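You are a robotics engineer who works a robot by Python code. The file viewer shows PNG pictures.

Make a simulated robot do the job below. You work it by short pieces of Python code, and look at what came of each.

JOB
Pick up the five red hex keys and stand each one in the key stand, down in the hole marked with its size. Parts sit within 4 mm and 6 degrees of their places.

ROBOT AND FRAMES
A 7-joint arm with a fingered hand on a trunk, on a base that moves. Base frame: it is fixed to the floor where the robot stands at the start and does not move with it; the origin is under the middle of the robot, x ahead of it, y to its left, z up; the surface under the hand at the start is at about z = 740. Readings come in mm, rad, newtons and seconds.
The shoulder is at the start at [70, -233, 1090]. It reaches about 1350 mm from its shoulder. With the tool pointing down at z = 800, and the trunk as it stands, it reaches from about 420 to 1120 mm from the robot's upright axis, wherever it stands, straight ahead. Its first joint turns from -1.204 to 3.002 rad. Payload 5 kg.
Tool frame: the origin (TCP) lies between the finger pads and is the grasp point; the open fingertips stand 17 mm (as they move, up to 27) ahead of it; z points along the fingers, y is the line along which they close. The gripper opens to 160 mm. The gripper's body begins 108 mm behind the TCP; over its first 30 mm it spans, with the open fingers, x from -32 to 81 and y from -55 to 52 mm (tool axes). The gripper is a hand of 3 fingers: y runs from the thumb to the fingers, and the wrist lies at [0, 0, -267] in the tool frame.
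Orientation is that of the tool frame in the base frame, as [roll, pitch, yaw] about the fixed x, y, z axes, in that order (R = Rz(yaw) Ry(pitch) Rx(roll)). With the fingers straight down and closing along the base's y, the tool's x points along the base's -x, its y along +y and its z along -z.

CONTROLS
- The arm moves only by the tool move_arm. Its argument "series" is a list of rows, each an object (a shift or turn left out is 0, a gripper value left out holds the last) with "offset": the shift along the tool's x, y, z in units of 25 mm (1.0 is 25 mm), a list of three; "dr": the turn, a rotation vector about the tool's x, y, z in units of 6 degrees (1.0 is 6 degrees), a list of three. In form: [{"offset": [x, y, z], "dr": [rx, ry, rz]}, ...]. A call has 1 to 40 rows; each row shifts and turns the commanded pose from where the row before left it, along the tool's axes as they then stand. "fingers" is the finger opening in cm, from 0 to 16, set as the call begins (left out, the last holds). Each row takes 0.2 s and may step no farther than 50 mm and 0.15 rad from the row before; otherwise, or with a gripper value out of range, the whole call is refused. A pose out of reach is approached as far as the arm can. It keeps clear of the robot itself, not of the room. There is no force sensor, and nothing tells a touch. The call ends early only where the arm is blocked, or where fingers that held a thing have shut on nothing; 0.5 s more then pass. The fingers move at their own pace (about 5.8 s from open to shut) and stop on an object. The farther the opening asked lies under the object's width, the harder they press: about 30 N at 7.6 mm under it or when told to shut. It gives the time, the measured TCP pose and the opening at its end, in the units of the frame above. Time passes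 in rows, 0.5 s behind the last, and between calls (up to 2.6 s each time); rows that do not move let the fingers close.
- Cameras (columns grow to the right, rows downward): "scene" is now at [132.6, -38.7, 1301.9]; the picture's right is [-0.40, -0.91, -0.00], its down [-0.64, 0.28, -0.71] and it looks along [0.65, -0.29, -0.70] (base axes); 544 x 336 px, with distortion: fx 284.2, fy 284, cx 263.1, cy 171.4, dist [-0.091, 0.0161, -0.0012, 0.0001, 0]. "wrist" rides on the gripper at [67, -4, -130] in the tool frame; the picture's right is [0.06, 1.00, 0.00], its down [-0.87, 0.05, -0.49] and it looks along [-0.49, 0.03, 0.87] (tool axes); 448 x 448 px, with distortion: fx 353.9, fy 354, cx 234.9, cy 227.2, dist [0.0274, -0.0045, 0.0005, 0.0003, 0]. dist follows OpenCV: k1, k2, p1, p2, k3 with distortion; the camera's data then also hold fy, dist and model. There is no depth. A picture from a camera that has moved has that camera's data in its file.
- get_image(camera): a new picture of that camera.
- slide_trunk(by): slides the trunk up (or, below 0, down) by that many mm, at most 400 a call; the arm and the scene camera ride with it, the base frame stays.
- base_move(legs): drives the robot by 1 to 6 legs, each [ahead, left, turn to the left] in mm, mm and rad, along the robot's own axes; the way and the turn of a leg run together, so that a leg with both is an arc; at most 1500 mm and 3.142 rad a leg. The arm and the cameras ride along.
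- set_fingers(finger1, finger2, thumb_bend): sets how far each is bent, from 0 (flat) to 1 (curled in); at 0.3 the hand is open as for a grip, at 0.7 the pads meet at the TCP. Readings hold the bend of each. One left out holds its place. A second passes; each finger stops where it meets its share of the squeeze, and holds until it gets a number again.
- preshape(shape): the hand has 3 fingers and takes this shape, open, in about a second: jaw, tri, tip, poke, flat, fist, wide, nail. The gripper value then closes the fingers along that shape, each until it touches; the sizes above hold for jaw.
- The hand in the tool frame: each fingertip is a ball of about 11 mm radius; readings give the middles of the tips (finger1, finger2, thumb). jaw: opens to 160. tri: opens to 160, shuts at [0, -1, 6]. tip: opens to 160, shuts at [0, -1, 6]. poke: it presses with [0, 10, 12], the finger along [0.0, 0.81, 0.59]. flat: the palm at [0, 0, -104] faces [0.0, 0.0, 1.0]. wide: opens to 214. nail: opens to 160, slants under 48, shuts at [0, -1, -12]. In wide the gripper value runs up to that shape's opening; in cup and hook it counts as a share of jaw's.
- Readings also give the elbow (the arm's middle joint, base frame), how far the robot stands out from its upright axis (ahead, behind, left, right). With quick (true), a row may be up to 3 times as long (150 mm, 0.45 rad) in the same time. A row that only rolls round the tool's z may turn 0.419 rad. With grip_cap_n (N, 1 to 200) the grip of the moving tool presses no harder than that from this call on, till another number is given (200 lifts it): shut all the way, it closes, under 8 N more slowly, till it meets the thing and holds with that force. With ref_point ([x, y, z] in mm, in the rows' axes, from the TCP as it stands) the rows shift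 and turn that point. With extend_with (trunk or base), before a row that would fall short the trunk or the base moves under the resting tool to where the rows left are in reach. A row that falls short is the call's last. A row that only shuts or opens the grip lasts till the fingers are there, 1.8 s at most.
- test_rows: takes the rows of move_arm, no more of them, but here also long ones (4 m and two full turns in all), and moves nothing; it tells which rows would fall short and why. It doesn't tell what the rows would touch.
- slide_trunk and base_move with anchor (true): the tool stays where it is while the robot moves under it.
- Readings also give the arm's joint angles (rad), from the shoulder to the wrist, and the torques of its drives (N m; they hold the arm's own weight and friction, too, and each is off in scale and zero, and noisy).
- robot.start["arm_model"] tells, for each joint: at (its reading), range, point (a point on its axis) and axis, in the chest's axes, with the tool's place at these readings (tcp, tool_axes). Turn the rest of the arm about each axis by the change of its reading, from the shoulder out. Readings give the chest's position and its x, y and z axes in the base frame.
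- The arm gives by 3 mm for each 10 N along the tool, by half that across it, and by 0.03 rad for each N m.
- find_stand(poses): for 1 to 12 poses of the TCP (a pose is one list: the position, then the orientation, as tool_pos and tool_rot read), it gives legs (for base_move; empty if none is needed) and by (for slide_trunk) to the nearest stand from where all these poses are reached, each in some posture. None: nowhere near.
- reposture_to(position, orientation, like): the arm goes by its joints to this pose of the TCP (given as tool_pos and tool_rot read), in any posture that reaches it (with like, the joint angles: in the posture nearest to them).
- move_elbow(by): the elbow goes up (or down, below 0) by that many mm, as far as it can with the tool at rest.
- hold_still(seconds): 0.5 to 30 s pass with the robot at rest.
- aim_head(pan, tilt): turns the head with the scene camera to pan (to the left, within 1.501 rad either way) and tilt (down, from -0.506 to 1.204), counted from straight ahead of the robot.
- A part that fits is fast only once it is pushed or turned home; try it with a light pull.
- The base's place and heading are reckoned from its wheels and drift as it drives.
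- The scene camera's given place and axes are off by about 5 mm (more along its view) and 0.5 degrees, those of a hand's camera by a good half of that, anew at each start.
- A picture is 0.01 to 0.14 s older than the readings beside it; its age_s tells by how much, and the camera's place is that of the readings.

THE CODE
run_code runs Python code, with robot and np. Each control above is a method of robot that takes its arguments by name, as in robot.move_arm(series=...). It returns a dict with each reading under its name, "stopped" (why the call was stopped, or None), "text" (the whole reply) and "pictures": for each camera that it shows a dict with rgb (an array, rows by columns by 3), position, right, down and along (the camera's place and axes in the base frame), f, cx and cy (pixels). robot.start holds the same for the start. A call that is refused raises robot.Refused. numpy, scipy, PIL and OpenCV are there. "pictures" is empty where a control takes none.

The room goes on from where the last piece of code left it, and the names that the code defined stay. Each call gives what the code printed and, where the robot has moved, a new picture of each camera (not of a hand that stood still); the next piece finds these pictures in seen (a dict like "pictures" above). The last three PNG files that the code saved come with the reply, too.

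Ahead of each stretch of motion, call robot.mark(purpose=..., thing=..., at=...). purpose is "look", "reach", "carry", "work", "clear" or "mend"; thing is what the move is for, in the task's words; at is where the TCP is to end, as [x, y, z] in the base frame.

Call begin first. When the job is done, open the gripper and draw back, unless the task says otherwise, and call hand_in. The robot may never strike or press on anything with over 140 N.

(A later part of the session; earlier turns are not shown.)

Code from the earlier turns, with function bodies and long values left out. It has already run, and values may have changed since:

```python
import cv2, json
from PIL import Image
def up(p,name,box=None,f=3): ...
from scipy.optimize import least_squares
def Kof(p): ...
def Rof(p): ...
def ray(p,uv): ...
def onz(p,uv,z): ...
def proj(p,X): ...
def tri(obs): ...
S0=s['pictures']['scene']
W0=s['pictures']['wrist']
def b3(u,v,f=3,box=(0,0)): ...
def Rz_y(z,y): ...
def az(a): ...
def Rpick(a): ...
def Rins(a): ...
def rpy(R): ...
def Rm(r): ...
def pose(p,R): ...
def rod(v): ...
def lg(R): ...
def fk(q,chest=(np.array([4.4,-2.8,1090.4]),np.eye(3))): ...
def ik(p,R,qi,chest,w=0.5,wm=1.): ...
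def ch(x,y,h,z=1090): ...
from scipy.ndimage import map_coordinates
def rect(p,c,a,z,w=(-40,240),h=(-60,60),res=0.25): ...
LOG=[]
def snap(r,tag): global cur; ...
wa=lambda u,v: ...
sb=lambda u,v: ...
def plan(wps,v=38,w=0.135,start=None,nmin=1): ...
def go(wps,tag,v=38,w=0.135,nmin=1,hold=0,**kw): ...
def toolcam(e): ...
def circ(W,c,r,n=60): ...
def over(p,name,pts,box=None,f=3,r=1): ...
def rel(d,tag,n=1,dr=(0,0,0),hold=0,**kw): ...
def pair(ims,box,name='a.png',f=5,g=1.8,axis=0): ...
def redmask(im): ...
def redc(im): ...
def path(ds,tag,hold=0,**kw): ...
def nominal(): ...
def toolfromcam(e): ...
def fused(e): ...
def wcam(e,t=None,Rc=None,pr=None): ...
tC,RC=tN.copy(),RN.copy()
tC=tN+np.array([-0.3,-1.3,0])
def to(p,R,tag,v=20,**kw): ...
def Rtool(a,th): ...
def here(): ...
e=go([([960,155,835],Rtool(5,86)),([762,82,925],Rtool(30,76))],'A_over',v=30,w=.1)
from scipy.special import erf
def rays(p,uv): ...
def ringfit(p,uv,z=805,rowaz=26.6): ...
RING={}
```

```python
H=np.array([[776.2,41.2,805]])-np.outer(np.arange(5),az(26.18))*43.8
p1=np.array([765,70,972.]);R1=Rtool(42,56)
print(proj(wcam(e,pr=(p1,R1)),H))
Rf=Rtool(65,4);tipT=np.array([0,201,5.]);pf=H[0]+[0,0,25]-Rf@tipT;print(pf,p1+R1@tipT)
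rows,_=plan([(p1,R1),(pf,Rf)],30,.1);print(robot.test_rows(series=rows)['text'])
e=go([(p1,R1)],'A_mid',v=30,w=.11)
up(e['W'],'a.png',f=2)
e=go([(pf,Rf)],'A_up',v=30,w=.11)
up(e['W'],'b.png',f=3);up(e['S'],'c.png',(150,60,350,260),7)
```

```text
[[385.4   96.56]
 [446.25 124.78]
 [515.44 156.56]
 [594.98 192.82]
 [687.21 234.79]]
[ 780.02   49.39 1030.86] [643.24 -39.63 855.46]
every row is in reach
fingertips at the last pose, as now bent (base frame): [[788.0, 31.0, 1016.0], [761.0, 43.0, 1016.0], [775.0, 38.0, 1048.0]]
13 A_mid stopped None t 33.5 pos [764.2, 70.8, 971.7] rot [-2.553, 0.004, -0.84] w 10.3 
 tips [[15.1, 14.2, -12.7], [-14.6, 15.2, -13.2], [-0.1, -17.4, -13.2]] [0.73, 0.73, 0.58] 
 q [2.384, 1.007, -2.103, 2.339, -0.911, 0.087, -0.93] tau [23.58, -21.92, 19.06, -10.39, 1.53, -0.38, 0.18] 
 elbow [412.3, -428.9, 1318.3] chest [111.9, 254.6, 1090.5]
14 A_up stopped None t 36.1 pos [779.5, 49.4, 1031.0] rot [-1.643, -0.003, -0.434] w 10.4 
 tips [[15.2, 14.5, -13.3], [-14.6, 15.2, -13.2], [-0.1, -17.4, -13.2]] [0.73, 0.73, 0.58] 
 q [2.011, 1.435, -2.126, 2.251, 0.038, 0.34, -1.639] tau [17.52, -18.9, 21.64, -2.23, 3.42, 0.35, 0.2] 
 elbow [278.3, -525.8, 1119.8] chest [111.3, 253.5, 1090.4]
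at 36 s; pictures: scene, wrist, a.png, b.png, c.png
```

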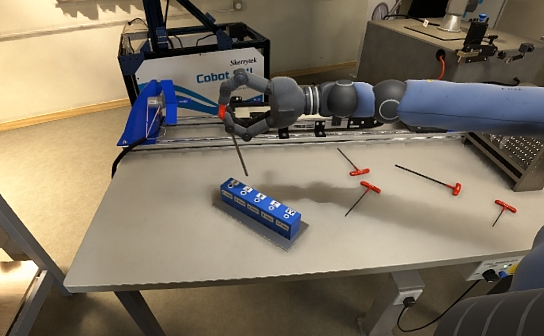

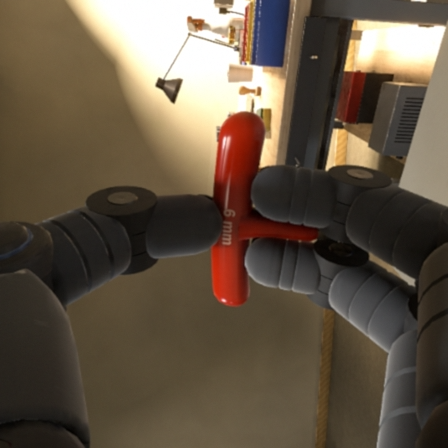

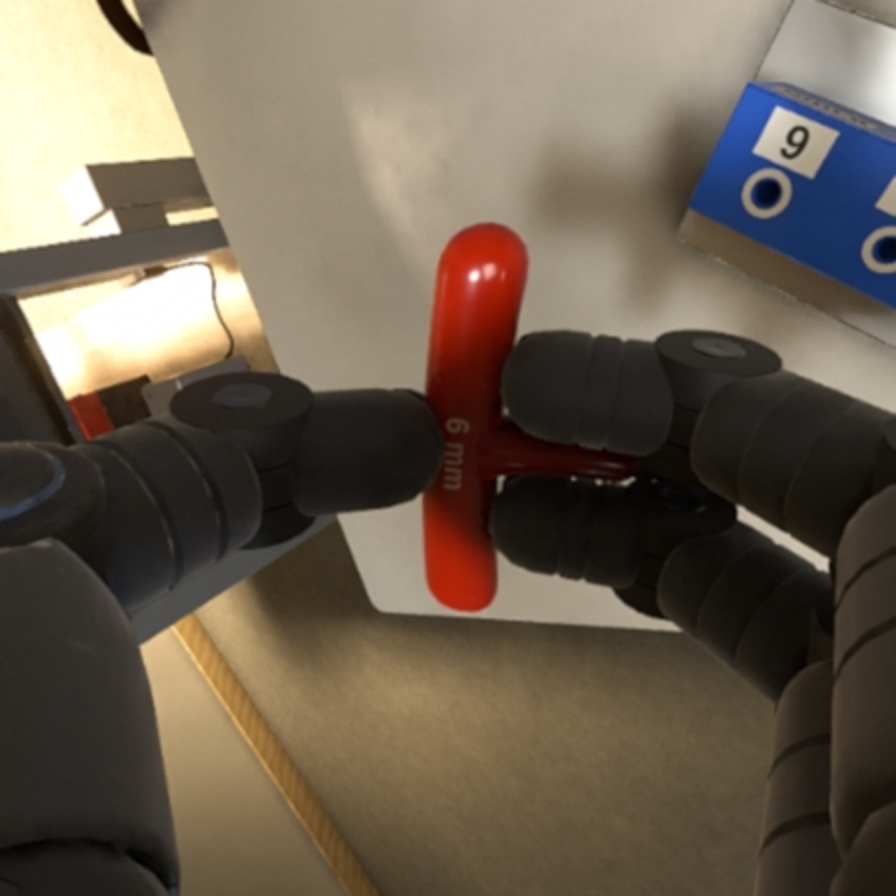

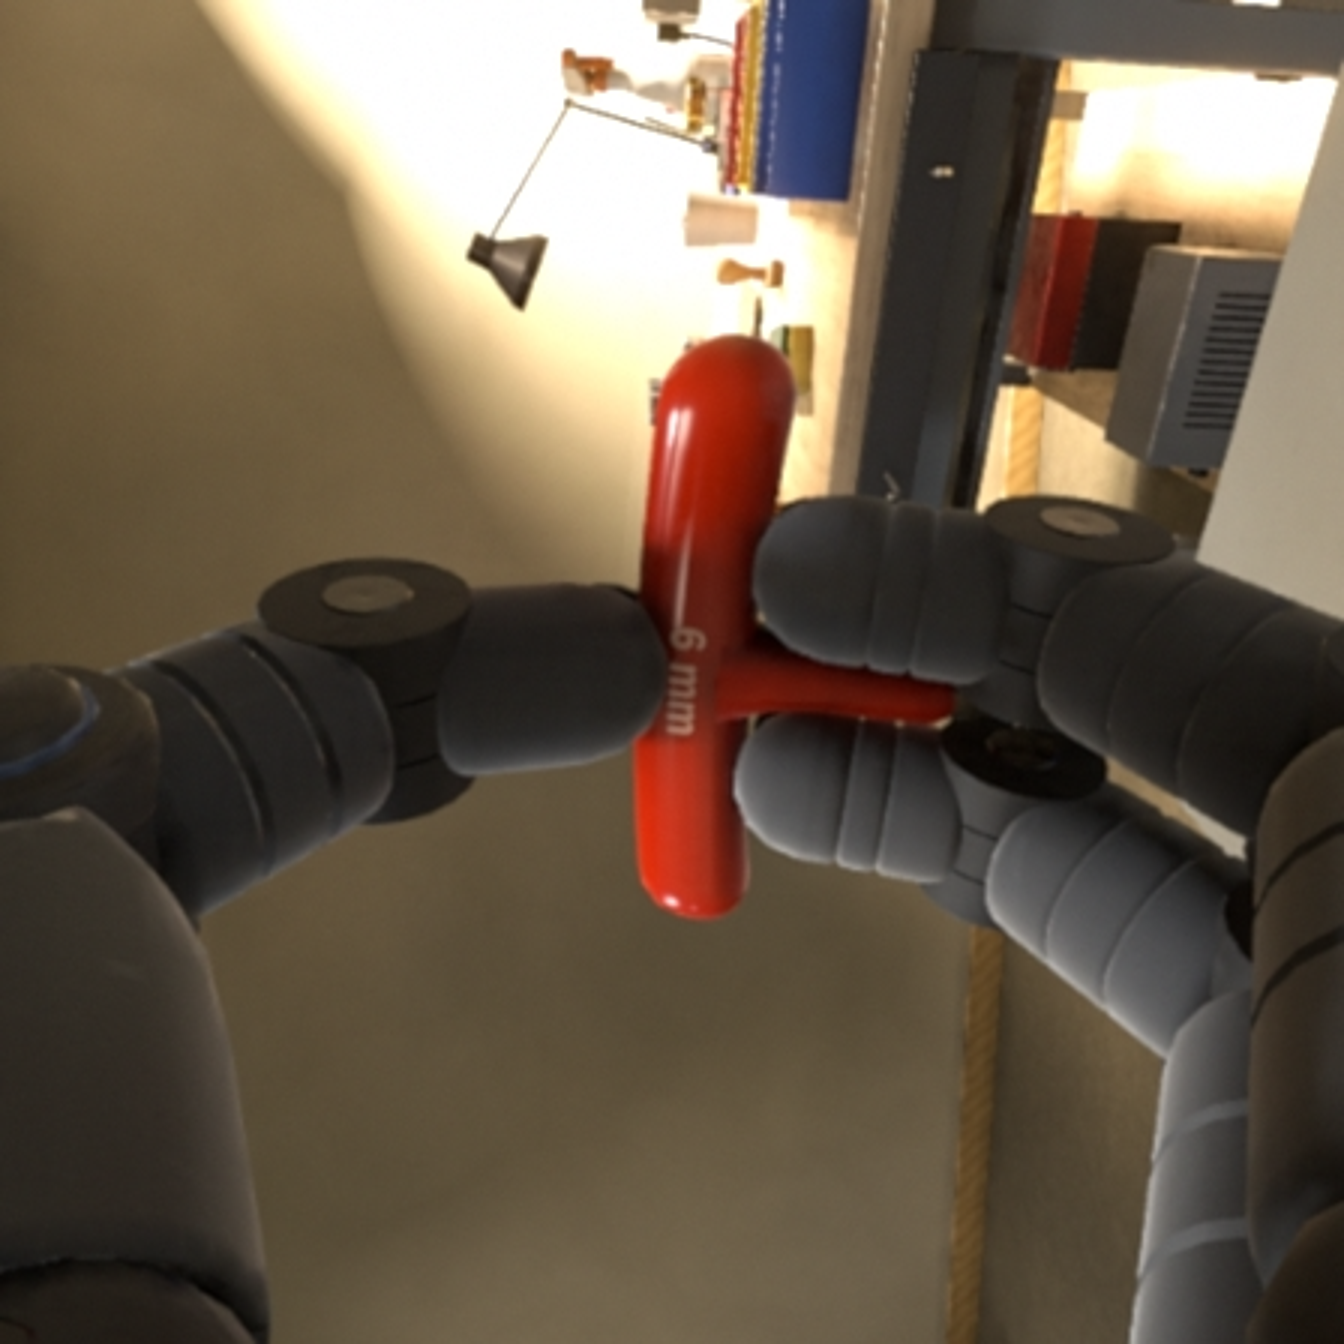

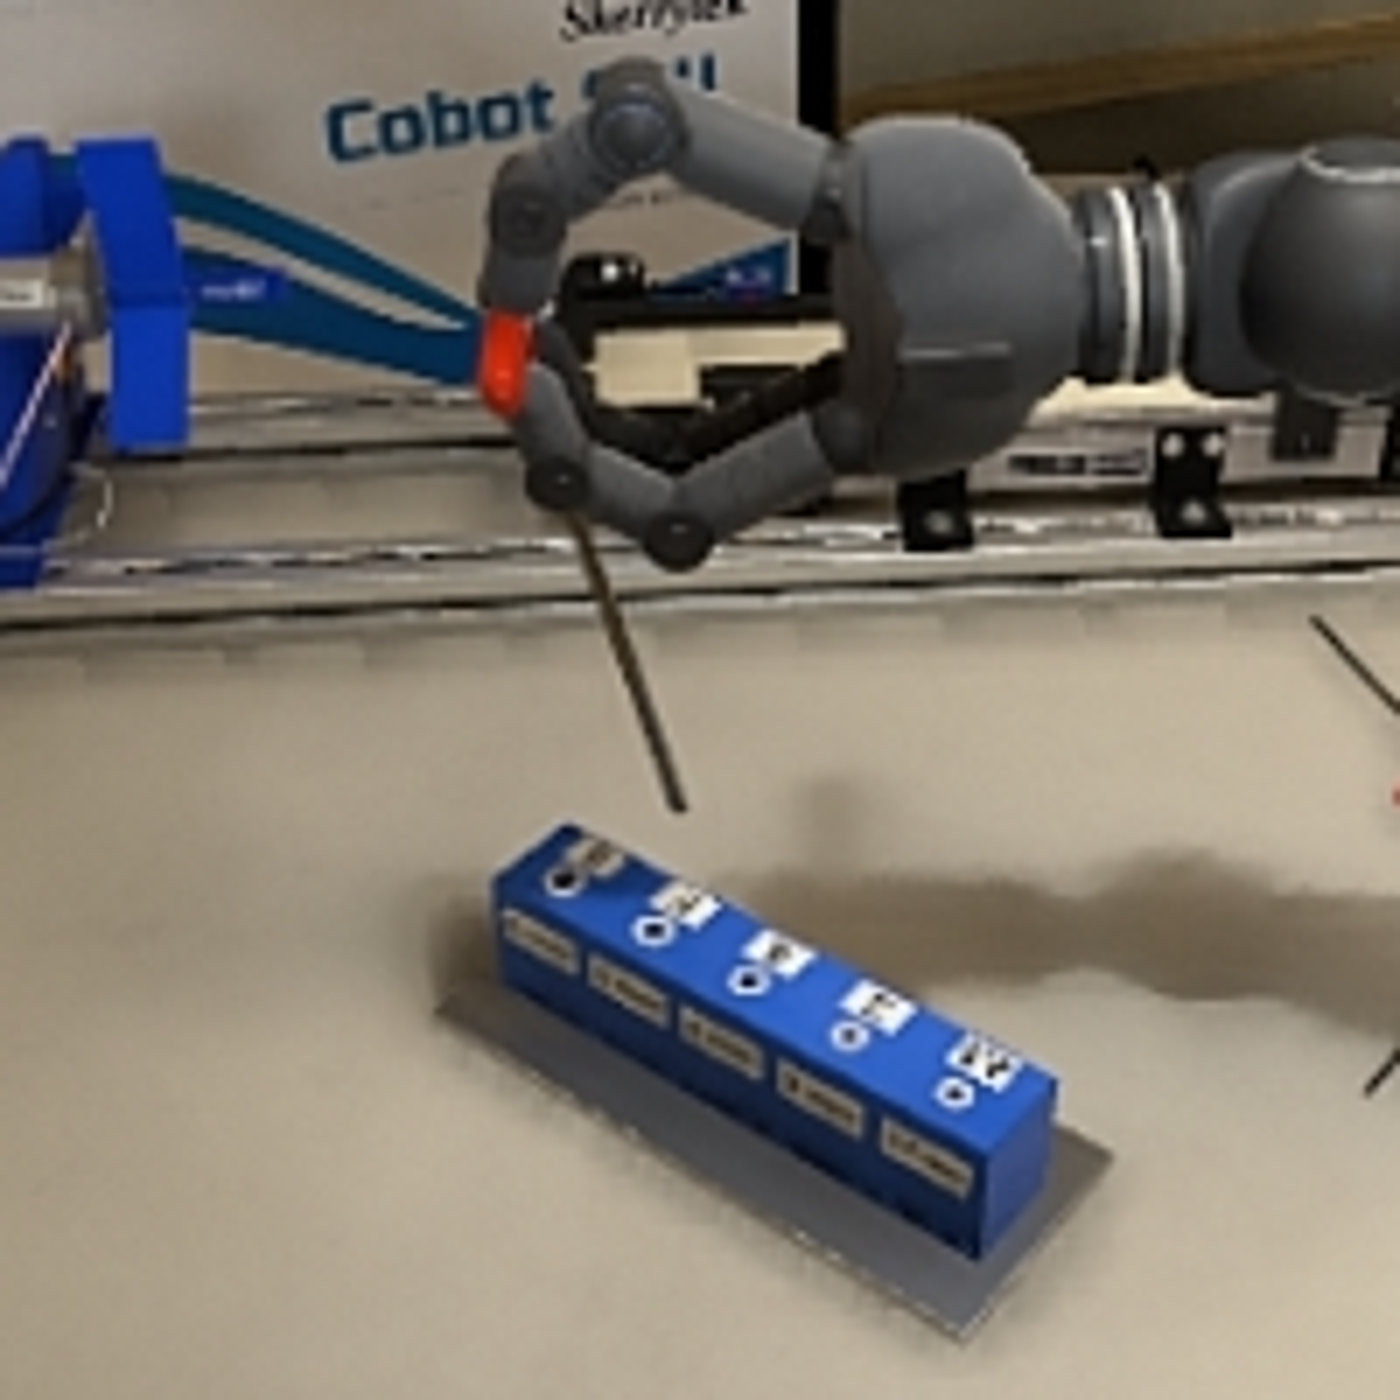

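```python
def shaftfit(p,a,b,hw=4,skip=2.5):
    a=np.array(a,float);b=np.array(b,float);G=(p['rgb'].astype(float)@[.3,.5,.2])
    for it in range(3):
        L=np.linalg.norm(b-a);t=(b-a)/L;n=np.array([-t[1],t[0]]);ss=np.arange(0,L-skip,.7);ds=np.arange(-hw,hw+.01,.25);cs=[]
        for s_ in ss:
            P=a+t*s_+np.outer(ds,n);g=map_coordinates(G,[P[:,1],P[:,0]],order=1);bg=np.linspace(g[:3].mean(),g[-3:].mean(),len(g));w=np.clip(1-g/bg-.04,0,None);cs.append((w@ds)/(w.sum()+1e-9))
        cs=np.array(cs);r=least_squares(lambda x:x[0]+x[1]*ss-cs,[0,0],loss='soft_l1',f_scale=.1);a,b=a+n*r.x[0],b+n*(r.x[0]+r.x[1]*L)
    t=(b-a)/np.linalg.norm(b-a);ss=np.arange(-7,4,.1);g=np.mean([map_coordinates(G,(b+np.outer(ss,t)+n*k).T[::-1],order=1) for k in(-.5,0,.5)],0)
    rr=least_squares(lambda x:x[0]+(x[1]-x[0])*(.5+.5*erf((ss-x[2])/.9))-g,[g[0],g[-1],0]);return a,b+t*rr.x[2],np.std(r.fun)
SH={}
SH[14]=shaftfit(LOG[14]['S'],b3(590,555,7,(150,60)),b3(680,812,7,(150,60)))
SH[12]=shaftfit(LOG[12]['S'],b3(590,615,7,(150,80)),b3(950,866,7,(150,80)),hw=3.5,skip=22)
SH[10]=shaftfit(LOG[10]['S'],b3(352,445,8,(130,120)),b3(447,722,8,(130,120)))
SH[11]=shaftfit(LOG[11]['S'],b3(352,445,8,(130,120)),b3(447,725,8,(130,120)))
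SH[9]=shaftfit(LOG[9]['S'],b3(370,505,8,(130,120)),b3(452,752,8,(130,120)))
SH[8]=shaftfit(LOG[8]['S'],b3(370,505,8,(130,120)),b3(456,755,8,(130,120)))
SH[7]=shaftfit(LOG[7]['S'],b3(370,505,8,(130,120)),b3(456,755,8,(130,120)))
SH[0]=shaftfit(LOG[0]['S'],sb(412,615),sb(474,804))
for k,v in SH.items():print(k,v)
for j,uv in {0:(383,96),1:(443,124)}.items():
    c,x=ringfit(wcam(LOG[13]),uv);RING[13,j]=c;print(j,c,x)
RIN=np.array([5.03,4.46,3.88,3.3,3.01])
def ringS(p,uv,j,z=805):
    c0=onz(p,uv,z);h=7
    U,V=np.meshgrid(np.arange(int(uv[0])-h,int(uv[0])+h+1),np.arange(int(uv[1])-h,int(uv[1])+h+1));U=U.ravel();V=V.ravel();I=p['rgb'][V,U].astype(float)@[.4,.6,0]
    t=np.linspace(0,2*np.pi,40,endpoint=False);cs=np.c_[np.cos(t),np.sin(t),0*t]
    for it in range(2):
        uc=proj(p,c0);J=np.array([proj(p,c0+d)-uc for d in np.eye(3)[:2]]);A=abs(np.linalg.det(J));X=(np.c_[U,V]-uc)@np.linalg.inv(J)
        m=(np.linalg.norm(X,axis=1)<12.5)&(X@az(-63.8)[:2]<8.5);P=np.c_[U,V][m]-uc
        def ann(r0,r1):
            rs=np.linspace(r0,r1,9)[1::2];return np.vstack([r*cs[:,:2] for r in rs])@J,np.repeat(rs,40)*2*np.pi/40*(r1-r0)/4*A
        g=np.array([[a,b] for a in np.arange(-10.5,11,1) for b in np.arange(10.2,18,1)]);lab=(g@np.array([az(26.2)[:2],az(-63.8)[:2]])@J,np.full(len(g),A))
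        parts=[ann(0,RIN[j]-.7),ann(RIN[j],RIN[j]+3),lab]
        def f(x):
            B=[np.exp(-((P[:,None]-q[None]-x[:2])**2).sum(2)/(2*x[2]**2))@w/(2*np.pi*x[2]**2) for q,w in parts];B=np.c_[np.array(B).T,np.ones(len(P))]
            return B@np.linalg.lstsq(B,I[m],rcond=None)[0]-I[m]
        r=least_squares(f,[0,0,.5],bounds=([-3,-3,.35],[3,3,1]));c0=onz(p,uc+r.x[:2],z)
    return uc+r.x[:2],r.x[2],np.std(r.fun)
HS=[onz(LOG[0]['S'],sb(*u),805) for u in [(793,750),(870,794),(950,839),(1036,887),(1128,935)]]
RS={}
for i in (0,1,6,9,12,13,14):
    out=[]
    for j in range(5):
        c,sg,rm=ringS(LOG[i]['S'],proj(LOG[i]['S'],HS[j]),j);RS[i,j]=c;out.append(onz(LOG[i]['S'],c,805)[:2]-H[j,:2])
    print(i,np.array(out).ravel(),round(sg,2),round(rm,1))
up(LOG[13]['S'],'a.png',(150,60,350,260),7)
```

```text
14 (array([233.74, 138.9 ]), array([246.86, 175.67]), np.float64(0.22951407829715822))
12 (array([233.9 , 167.37]), array([284.94, 203.85]), np.float64(0.04017906179480013))
10 (array([173.34, 175.26]), array([185.17, 209.77]), np.float64(0.07751848102328378))
11 (array([173.3 , 175.28]), array([185.09, 210.25]), np.float64(0.07668781565267212))
9 (array([175.32, 182.85]), array([186.1 , 213.34]), np.float64(0.06868075577291652))
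8 (array([175.16, 182.91]), array([185.8 , 214.07]), np.float64(0.05994211707784062))
7 (array([175.13, 182.92]), array([185.82, 214.04]), np.float64(0.038728599869876215))
0 (array([167.86, 162.21]), array([178.74, 193.89]), np.float64(0.04646305244350557))
0 [382.65  96.29] [776.16  42.95   5.06   8.13   0.88  10.21 151.01  38.88]
1 [443.5  124.51] [736.64  23.59   4.47   7.53   0.82   9.84 147.17  34.66]
0 [6.83 3.66 5.56 3.49 5.27 2.83 4.81 2.52 4.36 2.  ] 0.42 11.1
1 [6.63 3.57 5.54 3.29 5.36 2.74 4.93 2.56 4.58 1.74] 0.5 10.3
6 [6.62 3.62 5.22 3.56 5.26 2.86 4.82 2.52 4.42 2.02] 0.36 14.0
9 [6.57 3.57 5.4  3.3  5.3  2.86 4.88 2.5  4.5  1.8 ] 0.49 10.9
12 [6.86 3.69 5.78 3.39 5.38 2.7  4.91 2.41 4.4  1.93] 0.42 10.0
13 [6.62 3.75 5.55 3.47 5.6  2.71 4.86 2.42 4.48 2.03] 0.45 10.0
14 [6.8  3.79 5.74 3.4  5.53 2.7  5.02 2.17 4.48 1.95] 0.47 13.1
at 36 s; pictures: a.png
```

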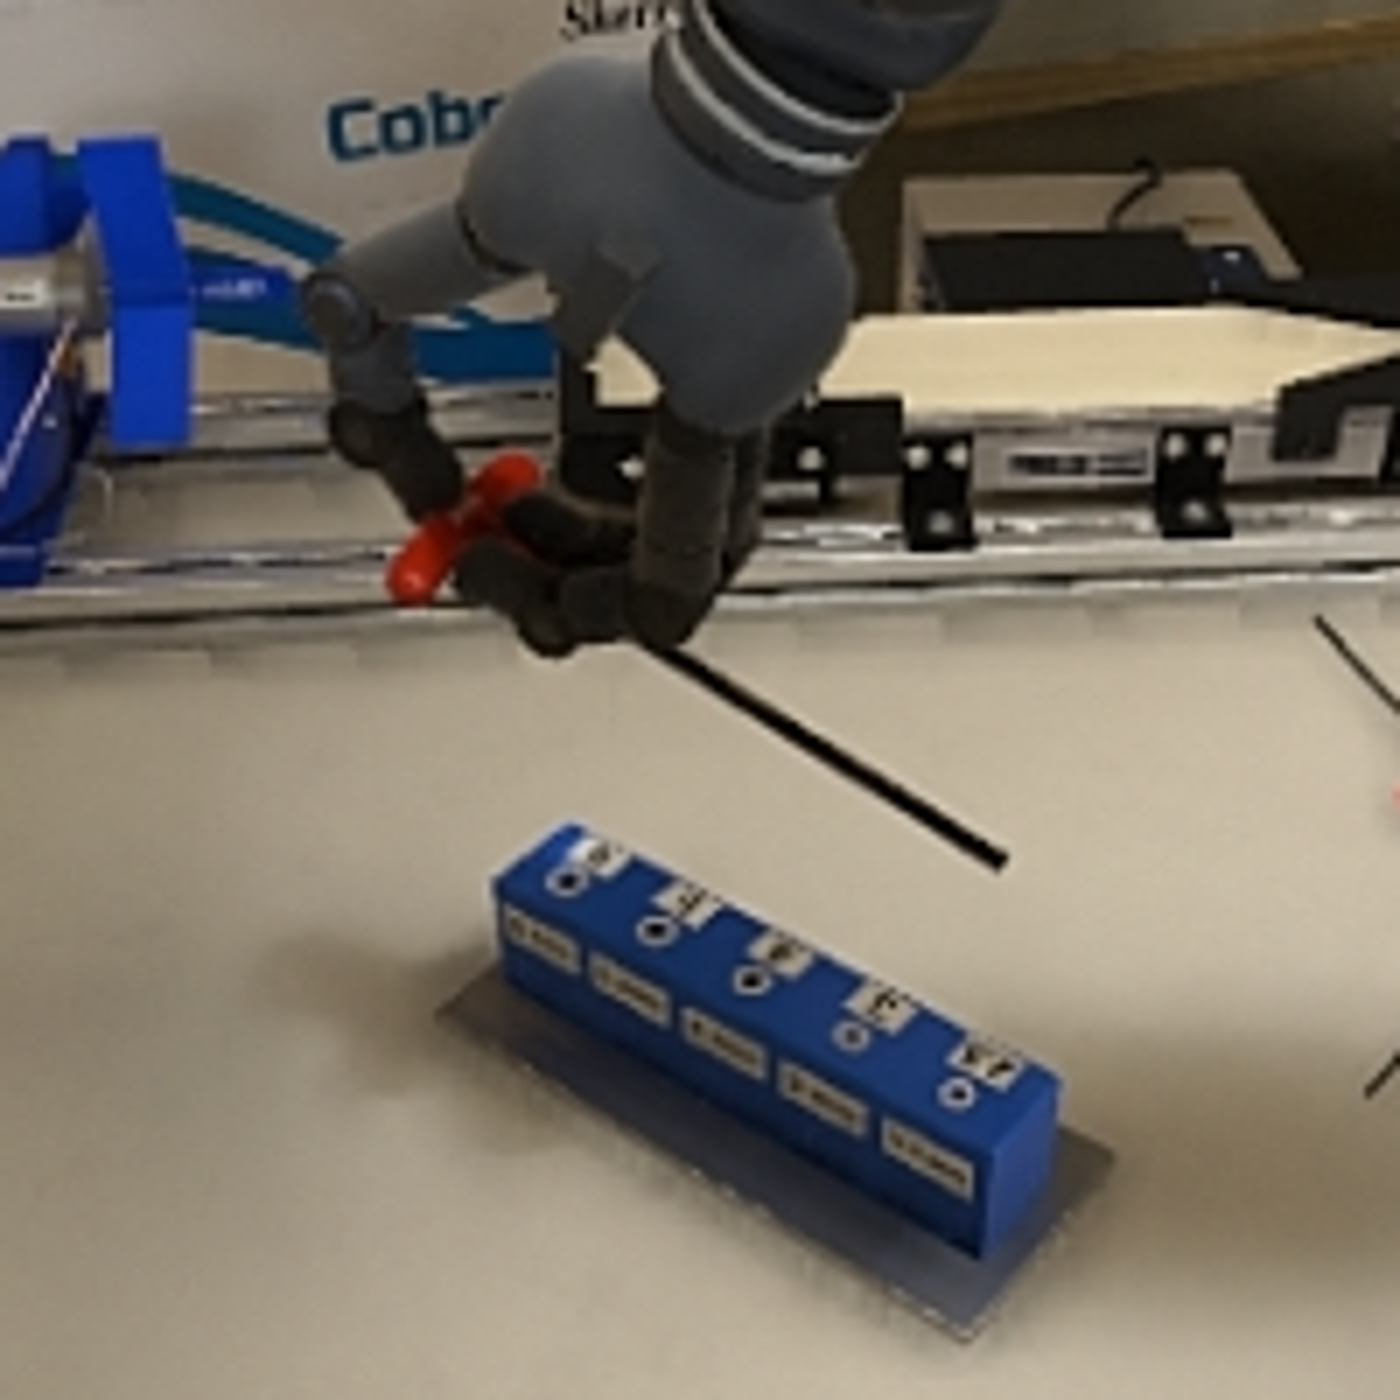

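```python
SH[13]=shaftfit(LOG[13]['S'],b3(715,685,7,(150,60)),b3(1005,862,7,(150,60)))
def keyR(yaw,roll,droop): return rod([0,0,yaw])@rod([0,roll,0])@rod([droop,0,0])
def curve(g,n=41):
    x=np.linspace(-g[0],g[0],n);return np.c_[x,g[2]*(x/g[0])**2,0*x],g[1]+g[3]*(x/g[0])**2
def sil_res(o,D,c,R,g):
    C,rr=curve(g,15);C=c+C@R.T-o
    A=C[None]-(D@C.T)[...,None]*D[:,None];a=A[:,:-1];d=A[:,1:]-a;t=np.clip(-(a*d).sum(2)/(d*d).sum(2),0,1)
    return (np.linalg.norm(a+t[...,None]*d,axis=2)-(rr[:-1]+t*np.diff(rr))).min(1)
def hedges(e,near=None):
    im=e['W']['rgb'].astype(float);m=(cv2.GaussianBlur(redmask(im),(0,0),.8)>.27).astype(np.uint8);m=cv2.morphologyEx(m,cv2.MORPH_CLOSE,np.ones((3,3)))
    cs=[c[:,0].astype(float) for c in cv2.findContours(m,cv2.RETR_EXTERNAL,cv2.CHAIN_APPROX_NONE)[0] if len(c)>90]
    c=min(cs,key=lambda c:np.linalg.norm(c.mean(0)-(near if near is not None else (240,210))))
    from scipy.ndimage import gaussian_filter1d
    c=gaussian_filter1d(c,2,axis=0,mode='wrap');t=np.roll(c,-1,0)-np.roll(c,1,0);t/=np.linalg.norm(t,axis=1)[:,None]+1e-9;n=np.c_[-t[:,1],t[:,0]];ds=np.arange(-2.5,3.01,.25);out=[]
    T=wcam(e,pr=(np.zeros(3),np.eye(3)));tips=np.array(e['r']['fingertips'])
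    for a,b in zip(c[::2],n[::2]):
        P=a+np.outer(ds,b);g=np.array([map_coordinates(im[...,k],P.T[::-1],order=1) for k in range(3)]);gr=np.linalg.norm(np.diff(g,axis=1),axis=0);w=np.clip(gr-.4*gr.max(),0,None)
        q=a+b*(w@(ds[1:]-.125))/(w.sum()+1e-9);o,d=ray(T,q)
        if all(np.linalg.norm(np.cross(tp+np.array([0,np.sign(tp[1])*k,-.3*k])-o,d))>r+2.5 for tp,r in zip(tips,(10,10,11.5)) for k in (0,10,20)):out.append(q)
    return np.array(out)
def hfit(e,c0,yaw0=0,g=None,g0=(34,7.5,1.5,0),near=None,zs=.3):
    T=wcam(e,pr=(np.zeros(3),np.eye(3)));E=hedges(e,proj(T,c0));D=rays(T,E);o=T['position'];x=np.r_[c0,yaw0,0,g0 if g is None else g];keep=np.ones(len(E),bool)
    for fs in(1.,.3,.15):
        f=lambda x:np.r_[sil_res(o,D[keep],x[:3],keyR(x[3],x[4],0),x[5:])/fs,]
        def ff(x):
            r=f(x);return np.r_[np.sign(r)*np.sqrt(np.log1p(r*r)),(x[2]-c0[2])/zs*3,x[4]/.003,x[8]/.05 if g is None else 0,(x[5:]-g)*300 if g is not None else np.zeros(4)]
        x=least_squares(ff,x,x_scale=[1,1,1,.02,.02,1,1,1,1]).x;r=sil_res(o,D,x[:3],keyR(x[3],x[4],0),x[5:])
        Xk=((o+D*((x[2]-o[2])/D[:,2])[:,None])-x[:3])@keyR(x[3],x[4],0);keep=(abs(r)<3*fs+.2)&~((abs(Xk[:,0])<9)&(Xk[:,1]>0))
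    e['hE']=E[keep];e['hx']=x;return x,r[keep].std(),keep.sum()
for i in range(2,15):
    e_=LOG[i];p,R=fused(e_)
    if i<7:c0=R.T@(np.array([1076 if i<6 else 992,165,745.5])-p);y0=np.pi/2*(-1)
    elif i<9:c0=R.T@(np.array([992,166,745.5])-p);y0=0
    else:c0=np.array([0,-.7,-8.]);y0=0
    x,sd,n=hfit(e_,c0,y0);print(i,x[:3],np.degrees(x[3:5]),x[5:],round(sd,2),n)
over(LOG[14]['W'],'a.png',LOG[14]['hE'],(180,100,330,320),6)
```

```text
2 [-76.98  -1.5    0.32] [-90.2    0.09] [34.25  7.08  2.22  0.04] 0.23 148
3 [-77.55  -0.88  -6.46] [-90.35   0.08] [34.52  7.05  2.2   0.04] 0.22 152
4 [-78.24  -0.99  -6.23] [-90.45   0.11] [34.5   7.1   2.24  0.07] 0.25 154
5 [-77.29  -1.81  -7.51] [-90.79   0.11] [34.48  7.09  2.26  0.06] 0.21 154
6 [-77.47  -2.36  -4.62] [-90.19   0.08] [34.36  7.05  2.44  0.06] 0.18 156
7 [-2.33 -3.04 29.17] [-0.33  0.05] [33.87  7.56  1.81  0.04] 0.23 155
8 [ 0.14 -0.69 -7.32] [-0.1   0.06] [33.42  7.71  1.74  0.01] 0.24 188
9 [-0.46 -2.79 -8.  ] [-0.35  0.03] [33.62  7.76  2.18 -0.01] 0.25 122
10 [-0.09 -2.56 -8.  ] [-0.19  0.03] [33.33  7.56  1.95  0.01] 0.22 119
11 [-0.08 -2.5  -8.  ] [-0.09  0.03] [33.44  7.57  1.94  0.  ] 0.2 123
12 [-0.23 -2.82 -8.  ] [-0.28 -0.05] [33.86  7.58  2.02  0.02] 0.22 122
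13 [-0.38 -3.08 -8.  ] [-0.13 -0.06] [33.88  7.63  2.02  0.03] 0.2 121
14 [-0.3  -2.92 -8.  ] [ 0.23 -0.02] [33.65  7.7   1.88  0.02] 0.19 114
at 36 s; pictures: a.png
```

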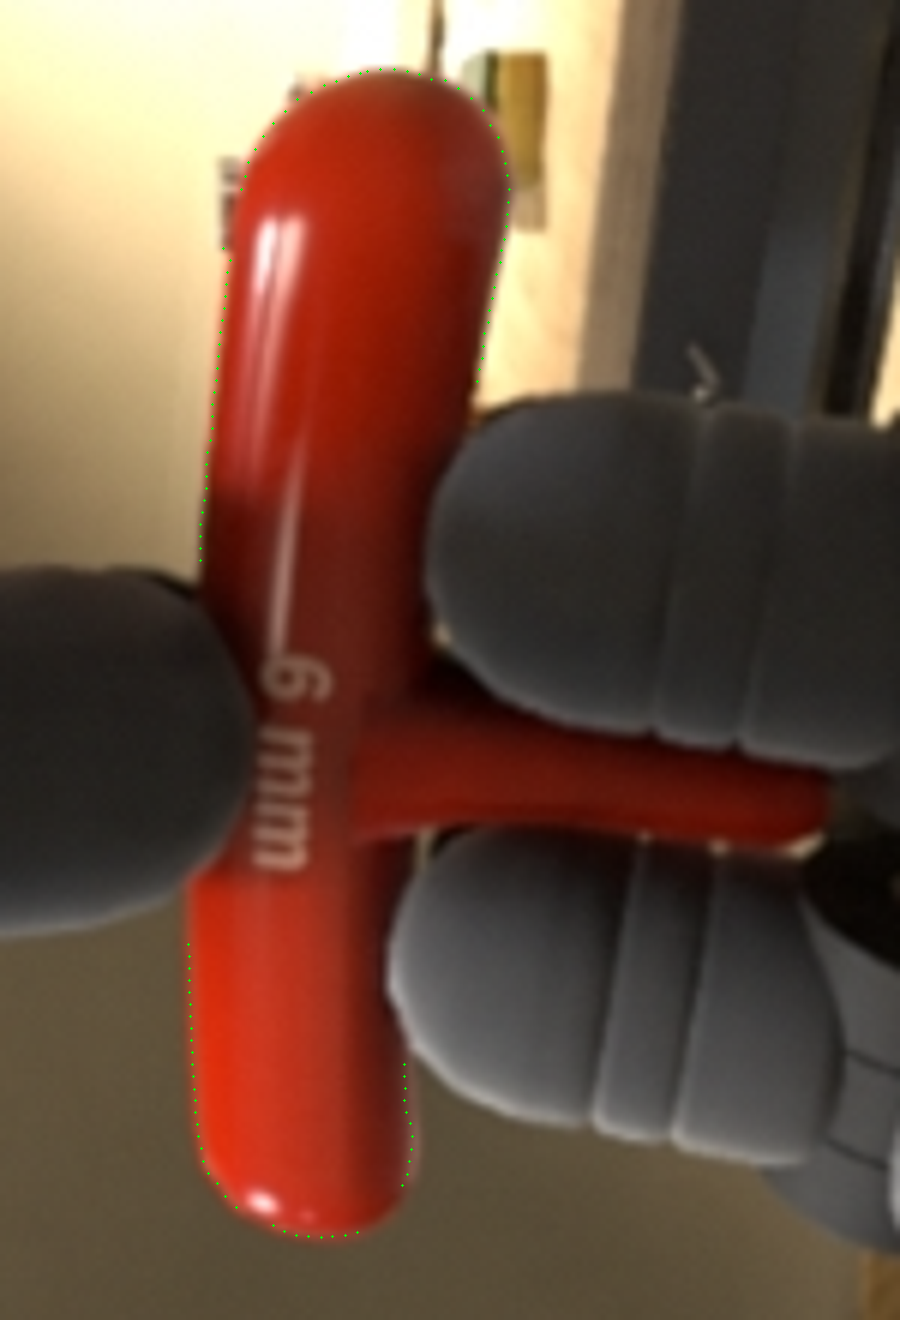

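```python
from scipy.sparse import lil_matrix
def pj(p,o,M,X,fs=1.):
    c=(np.atleast_2d(X)-o)@M;x=c[:,0]/c[:,2];y=c[:,1]/c[:,2];k1,k2,p1,p2,_=p['dist'];r2=x*x+y*y;d=1+k1*r2+k2*r2*r2
    return np.c_[fs*p['f']*(x*d+2*p1*x*y+p2*(r2+2*x*x))+p['cx'],fs*p['fy']*(y*d+p1*(r2+2*y*y)+2*p2*x*y)+p['cy']]
class BA:
    def __init__(s): s.v={};s.F={}
    def var(s,n,x0,sig=None):
        if n in s.v:return
        x0=np.array(x0,float);s.v[n]=x0.copy()
        if sig is not None: sig=np.array(sig,float);s.F['prior',n]=([n],lambda x:(x-x0)/sig)
    def solve(s,it=6):
        ns=list(s.v);off=dict(zip(ns,np.r_[0,np.cumsum([len(s.v[n]) for n in ns])]));N=sum(len(s.v[n]) for n in ns);s.off=off
        for _ in range(it):
            A=np.eye(N)*1e-8;b=np.zeros(N);s.res={}
            for k,(vs,f) in s.F.items():
                r,J,ix=s.jac(vs,f);s.res[k]=r;w=1/np.maximum(1,abs(r)/2.5);A[np.ix_(ix,ix)]+=J.T@(J*w[:,None]);b[ix]-=J.T@(r*w)
            d=np.linalg.solve(A,b)
            for n in ns:s.v[n]+=d[off[n]:off[n]+len(s.v[n])]
        s.C=np.linalg.inv(A)
    def jac(s,vs,f):
        a=[s.v[n].copy() for n in vs];r=np.ravel(f(*a));J=[];ix=[]
        for n,x in zip(vs,a):
            for j in range(len(x)):
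                x[j]+=1e-5;J.append((np.ravel(f(*a))-r)/1e-5);x[j]-=1e-5;ix.append(s.off[n]+j)
        return r,np.array(J).T,np.array(ix)
    def q(s,vs,f):
        r,J,ix=s.jac(vs,f);return r,np.sqrt(np.diag(J@s.C[np.ix_(ix,ix)]@J.T))
tN,RN,_,_=nominal();print(tN)
B=BA();B.var('w',np.zeros(6),[2,2,2.5,.005,.005,.005]);B.var('s',np.zeros(7),[4,4,7,.009,.009,.009,.002]);B.var('st',[776.2,41.5,805,26.18,43.8],[10,10,10,3,1]);B.var('zt',[738.8],[.7])
def FU(i):
    if 'fu' not in LOG[i]:LOG[i]['fu']=fused(LOG[i]);LOG[i]['SR']=Rof(LOG[i]['S'])
    return LOG[i]['fu']
def tv(i): FU(i);B.var(('t',i),np.zeros(6),[.42]*3+[.0009]*3);return ('t',i)
def TP(i,t): p,R=FU(i);return p+t[:3],rod(t[3:])@R
def WC(i,t,w): p,R=TP(i,t);return p+R@(tN+w[:3]),R@rod(w[3:])@RN
def SC(i,s_): FU(i);M=LOG[i]['SR'];return LOG[i]['S']['position']+M@s_[:3],M@rod(s_[3:6])
def sp(i,s_,X): return pj(S0,*SC(i,s_),X,1+s_[6])
def hole(st,j): return st[:3]-az(st[3])*st[4]*j
def addRW(i,j,uv,sg=.2): B.F['rw',i,j]=([tv(i),'w','st'],lambda t,w,st:(pj(W0,*WC(i,t,w),hole(st,j))-uv)/sg)
def addRS(i,j,uv,sg=.2): B.F['rs',i,j]=(['s','st'],lambda s_,st:(sp(i,s_,hole(st,j))-uv)/sg)
for (i,j),uv in RING.items():
    if i!='W0':addRW(i,j,uv)
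for (i,j),uv in RS.items():addRS(i,j,uv)
uvt=pj(W0,tC,RC,[0,0,-12.5]);B.F['tips']=(['w'],lambda w:(pj(W0,tN+w[:3],rod(w[3:])@RN,[0,0,-12.5])-uvt)/1.1)
# key state: in a reference frame (tool of stop i when held, else a fixed frame)
def KP(i,t,k,ref):
    p,R=TP(i,t) if ref is None else ref;return p+R@k[:3],R@keyR(*k[3:])
def addKey(i,kn,key,ref=None,wr=True,sg=.08,tg=.3):
    e=LOG[i]
    if wr and 'hx' in e:
        x=e['hx'];Pm=np.array([[x[5],x[7],0],[-x[5],x[7],0]]);uv=pj(W0,tC,RC,x[:3]+Pm@keyR(x[3],x[4],0).T);a=(uv[0]-uv[1])/np.linalg.norm(uv[0]-uv[1]);n=np.array([-a[1],a[0]])
        def f(t,w,k,g):
            c,R=KP(i,t,k,ref);d=pj(W0,*WC(i,t,w),c+np.array([[g[1],x[7],0],[-g[1],x[7],0]])@R.T)-uv;return np.r_[d@n/.4,(d@a).mean()/.6,(d@a)@[1,-1]/2]
        B.F['hw',i]=([tv(i),'w',kn,('g',key)],f)
    if i in SH:
        a_,b_,_=SH[i]
        def f2(t,s_,k,g):
            c,R=KP(i,t,k,ref);u=sp(i,s_,[c+R[:,1]*50,c+R[:,1]*g[0]]);d=(u[1]-u[0])/np.linalg.norm(u[1]-u[0]);n_=np.array([-d[1],d[0]]);return np.r_[(u[0]-a_)@n_/(1.5*sg),(u[1]-b_)@n_/sg,((u[1]-b_)@d+g[2])/tg]
        B.F['sh',i]=([tv(i),'s',kn,('g',key)],f2)
def tableKey(name,key,c,a,rz,rs):
    ref=(np.array(c,float),Rpick(a));B.var(name,[0,0,0,0,0,.02],[20,20,20,.2,.003,.1])
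    def f(k,zt,g):
        c,R=KP(0,None,k,ref);return np.r_[(c[2]-zt[0]-rz)/.3,((c+R[:,1]*g[0])[2]-zt[0]-rs)/.3]
    B.F['tab',name]=([name,'zt',('g',key)],f);return ref
def heldKey(i,key,prev=None,z0=-8,sig=(.15,.3,.4,.0025,.006,.2),**kw):
    B.var(('k',i),[0,-2,z0,0,0,0],[3,3,1.5,.05,.02,.3])
    if prev is not None:
        B.v['k',i]=B.v['k',prev].copy();B.F['walk',i]=([('k',i),('k',prev)],lambda a,b:(a-b)/np.array(sig))
    addKey(i,('k',i),key,**kw)
B.var(('g','A'),[202,33.8,.5],[5,.5,.3])
ra=tableKey('Aa','A',[1076,165,745.7],178.7,6.9,3.2);rb=tableKey('Ab','A',[992,166,745.7],178.7,6.9,3.2)
for i in(0,2,3,4):addKey(i,'Aa','A',ra)
for i in(7,8):addKey(i,'Ab','A',rb)
pv=None
for i in range(9,15):heldKey(i,'A',pv,sg=.2 if i in(12,14) else .08,tg=1 if i==12 else .3);pv=i
B.solve()
def report(th=2):
    for n in('w','s','st','zt'):print(n,B.v[n]*([1,1,1,1e3,1e3,1e3,1e3][:len(B.v[n])] if n in 'ws' else 1),B.q([n],lambda x:x)[1])
    print({k:r.round(1) for k,r in B.res.items() if abs(r).max()>th})
def tipinfo(i,key,j):
    def f(t,k,g,st):
        c,R=KP(i,t,k,None);return np.r_[c+R[:,1]*g[0]-hole(st,j),np.degrees(R[:2,1])]
    r,sd=B.q([('t',i),('k',i),('g',key),'st'],f);k=B.v['k',i];print(i,'tip-hole',r[:3],'+-',sd[:3],'lean',r[3:],'key',k[:3],np.degrees(k[3:]));return r
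report();print(B.v['g','A'])
for i in range(9,15):tipinfo(i,'A',0)
```

```text
[  66.23   -4.49 -129.97]
w [ 0.3  -0.97 -1.64 -1.59 -1.08 -2.52] [0. 0. 0. 0. 0. 0.]
s [ 0.88 -0.07  2.67 -2.93  6.48  0.21  0.23] [0. 0. 0. 0. 0. 0. 0.]
st [775.65  41.03 806.43  26.34  43.88] [0. 0. 0. 0. 0.]
zt [739.08] [0.]
{}
[199.98  34.17   0.55]
9 tip-hole [ 17.97 128.47 -63.33] +- [1.29 0.67 1.7 ] lean [-57.28   0.99] key [-0.25 -2.43 -8.21] [-0.45  0.07  0.67]
10 tip-hole [ 19.06 128.35 -50.51] +- [1.33 0.66 1.79] lean [-57.04   1.12] key [-0.25 -2.23 -8.08] [-0.32  0.07  5.09]
11 tip-hole [ 19.32 128.68 -52.61] +- [1.34 0.66 1.8 ] lean [-56.99   1.22] key [-0.24 -2.18 -8.03] [-0.24  0.03  5.65]
12 tip-hole [-179.02  -56.29   69.33] +- [1.16 0.64 1.02] lean [-47.27 -27.8 ] key [-0.23 -2.49 -8.01] [-0.26 -0.    2.52]
13 tip-hole [-147.62  -93.57   89.67] +- [1.01 0.7  0.84] lean [-38.66 -34.88] key [-0.24 -2.7  -7.89] [-0.2   0.01 -9.03]
14 tip-hole [-17.34 -40.93  33.49] +- [0.84 0.58 1.09] lean [ -5.33 -12.14] key [-0.24 -2.55 -7.94] [-0.07  0.08 -9.24]
at 36 s; pictures: none, as the robot has not moved
```

```python
def est(i): return TP(i,B.v['t',i])
def aligned(i,key,j,dz,off=(0,0),rot=True):
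    p,R=est(i);c,Rk=KP(i,B.v['t',i],B.v['k',i],None);tip=c+Rk[:,1]*B.v['g',key][0]
    w=np.cross(Rk[:,1],[0,0,-1]);Q=rod(w/np.linalg.norm(w)*np.arcsin(np.linalg.norm(w))) if rot else np.eye(3)
    return hole(B.v['st'],j)+np.r_[off,dz]+Q@(p-tip),Q@R
def toE(p,R,tag,v=15,w=.08,**kw):
    rows,_=plan([(p,R)],v=v,w=w,start=est(len(LOG)-1),nmin=kw.pop('nmin',1))
    t=robot.test_rows(series=rows)['text'];assert t.startswith('every row'),t
    e=snap(robot.move_arm(series=rows,**kw),tag);e['goal']=(np.array(p,float),R);f=fused(e);print(' fused',f[0],'err',f[0]-p,1000*lg(f[1]@R.T));return e
e=toE(*aligned(14,'A',0,10),'A_al')
up(e['S'],'a.png',(190,90,310,220),10);pair([LOG[-2]['W'],e['W']],(120,100,448,320),'b.png',f=3,g=1.4)
```

```text
15 A_al stopped None t 37.6 pos [779.1, 46.4, 1014.5] rot [-1.404, 0.006, -0.436] w 8.7 
 tips [[15.2, 14.2, -13.0], [-14.7, 15.1, -12.0], [0.6, -15.4, -13.4]] [0.73, 0.73, 0.59] 
 q [1.773, 1.407, -2.121, 2.225, 0.405, 0.382, -1.705] tau [18.11, -9.96, 20.42, 0.8, 3.44, 0.35, 0.24] 
 elbow [301.3, -522.0, 1093.3] chest [111.7, 253.6, 1089.9]
 fused [ 779.41   46.89 1014.27] err [ 0.07 -1.52 -0.89] [ 7.03  0.74 -1.4 ]
at 38 s; pictures: scene, wrist, a.png, b.png
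```

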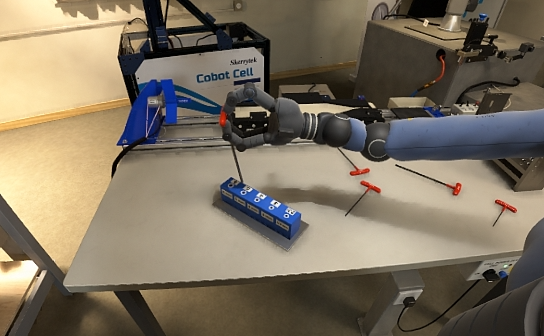

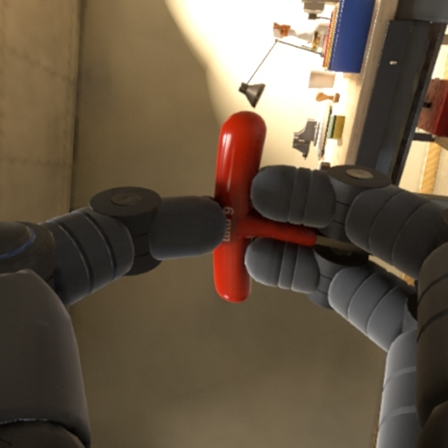

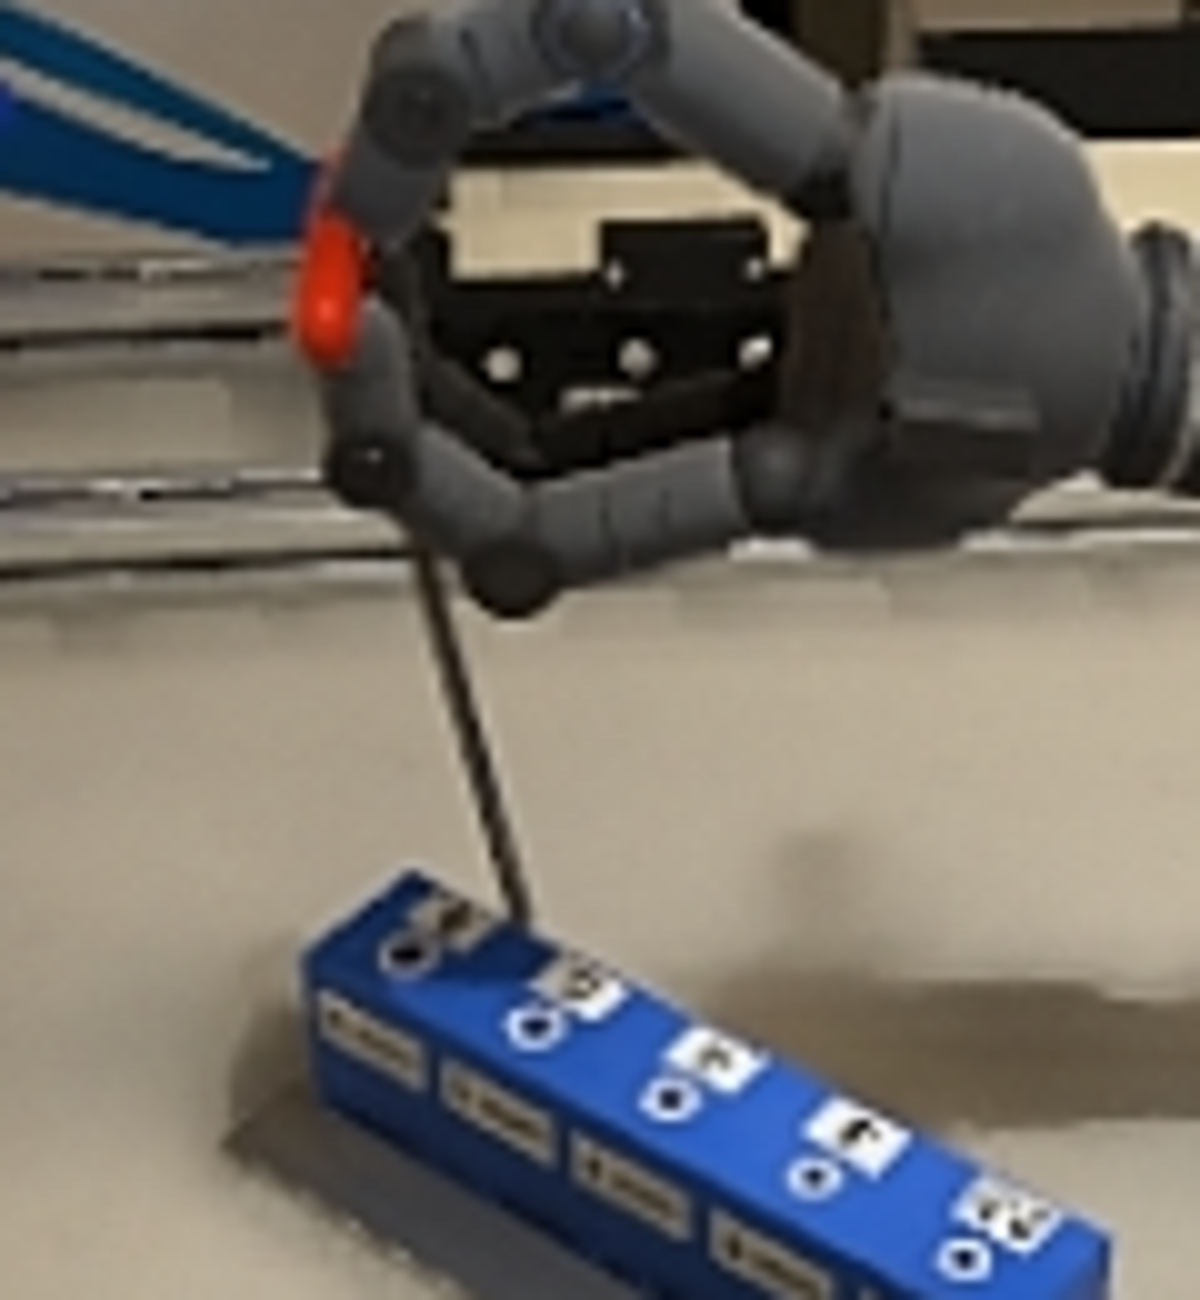

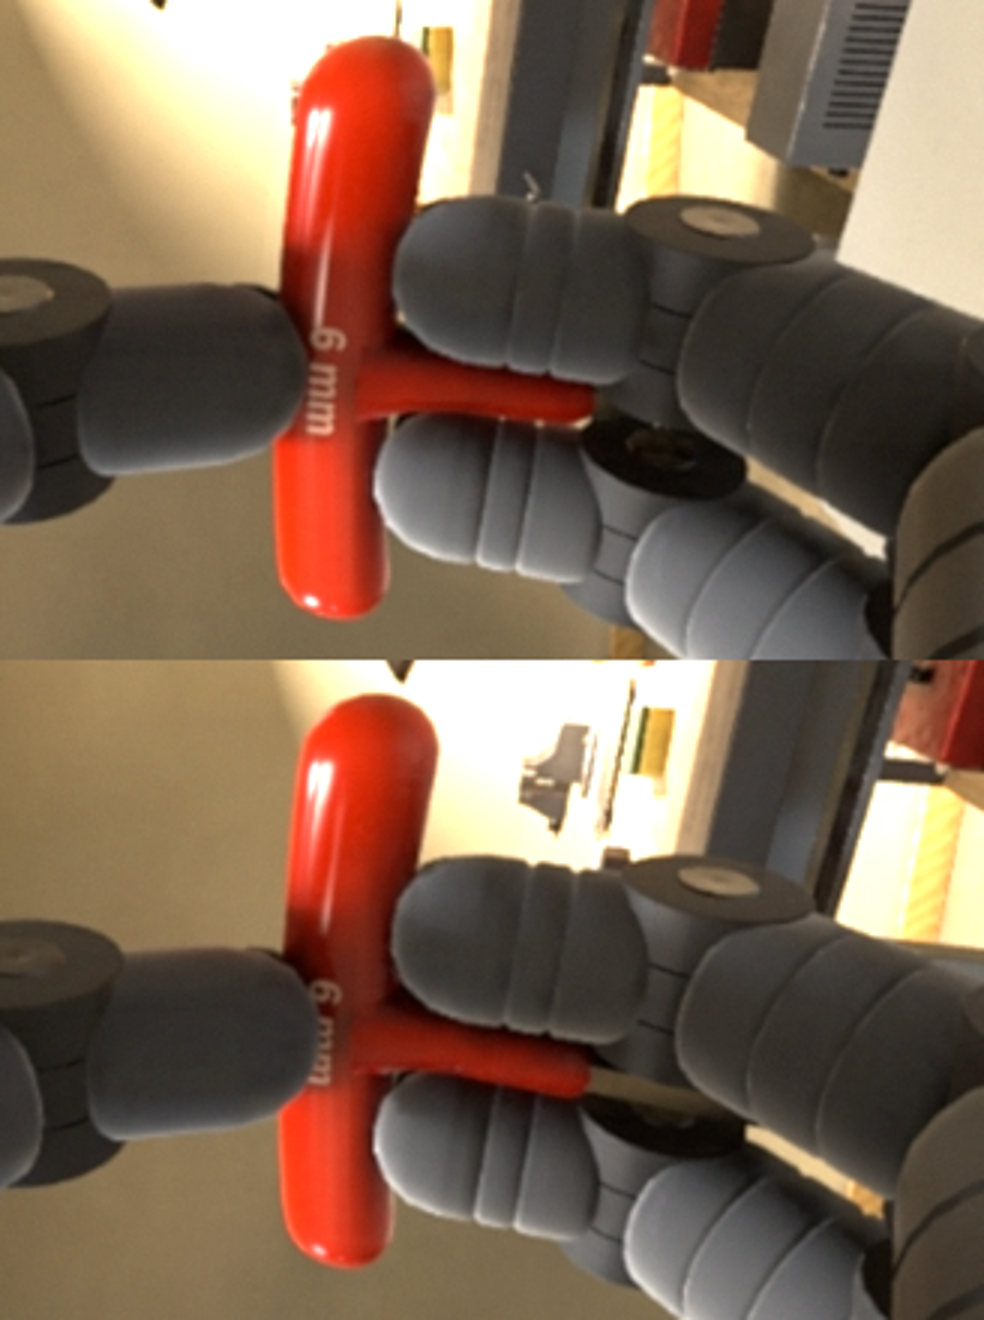

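```python
gA=np.array([33.8,7.62,2.0,0.])
x,sd,n=hfit(e,np.array([0,-2.5,-7.]),g=gA,zs=6);print(x,sd,n)
SH[15]=shaftfit(e['S'],b3(443,640,10,(190,90)),b3(523,925,10,(190,90)),hw=3.5,skip=5);print(SH[15])
heldKey(15,'A',14,sig=(.3,1,2,.005,.01,.3),sg=.15,tg=2);B.solve(4);report();tipinfo(15,'A',0)
pair([e['W'],seen['wrist']],(150,150,400,300),'b.png',f=5,g=2.2)
up(seen['scene'],'a.png',(215,160,265,205),24)
```

```text
[-0.36 -2.46 -6.71 -0.    0.   33.8   7.62  2.    0.  ] 0.2553839868374249 108
(array([233.96, 153.52]), array([242.3 , 183.97]), np.float64(0.042567365598783775))
w [ 0.33 -0.92 -1.77 -1.47 -1.04 -2.22] [0. 0. 0. 0. 0. 0.]
s [ 1.22 -0.28  2.5  -3.31  6.18  0.81  0.23] [0. 0. 0. 0. 0. 0. 0.]
st [775.61  40.98 806.4   26.32  43.9 ] [0. 0. 0. 0. 0.]
zt [739.15] [0.]
{}
15 tip-hole [-12.81 -27.67  10.94] +- [1.08 0.48 1.16] lean [-3.88 -7.83] key [-0.1  -2.02 -6.77] [ -0.11   0.15 -18.36]
at 38 s; pictures: b.png, a.png
```

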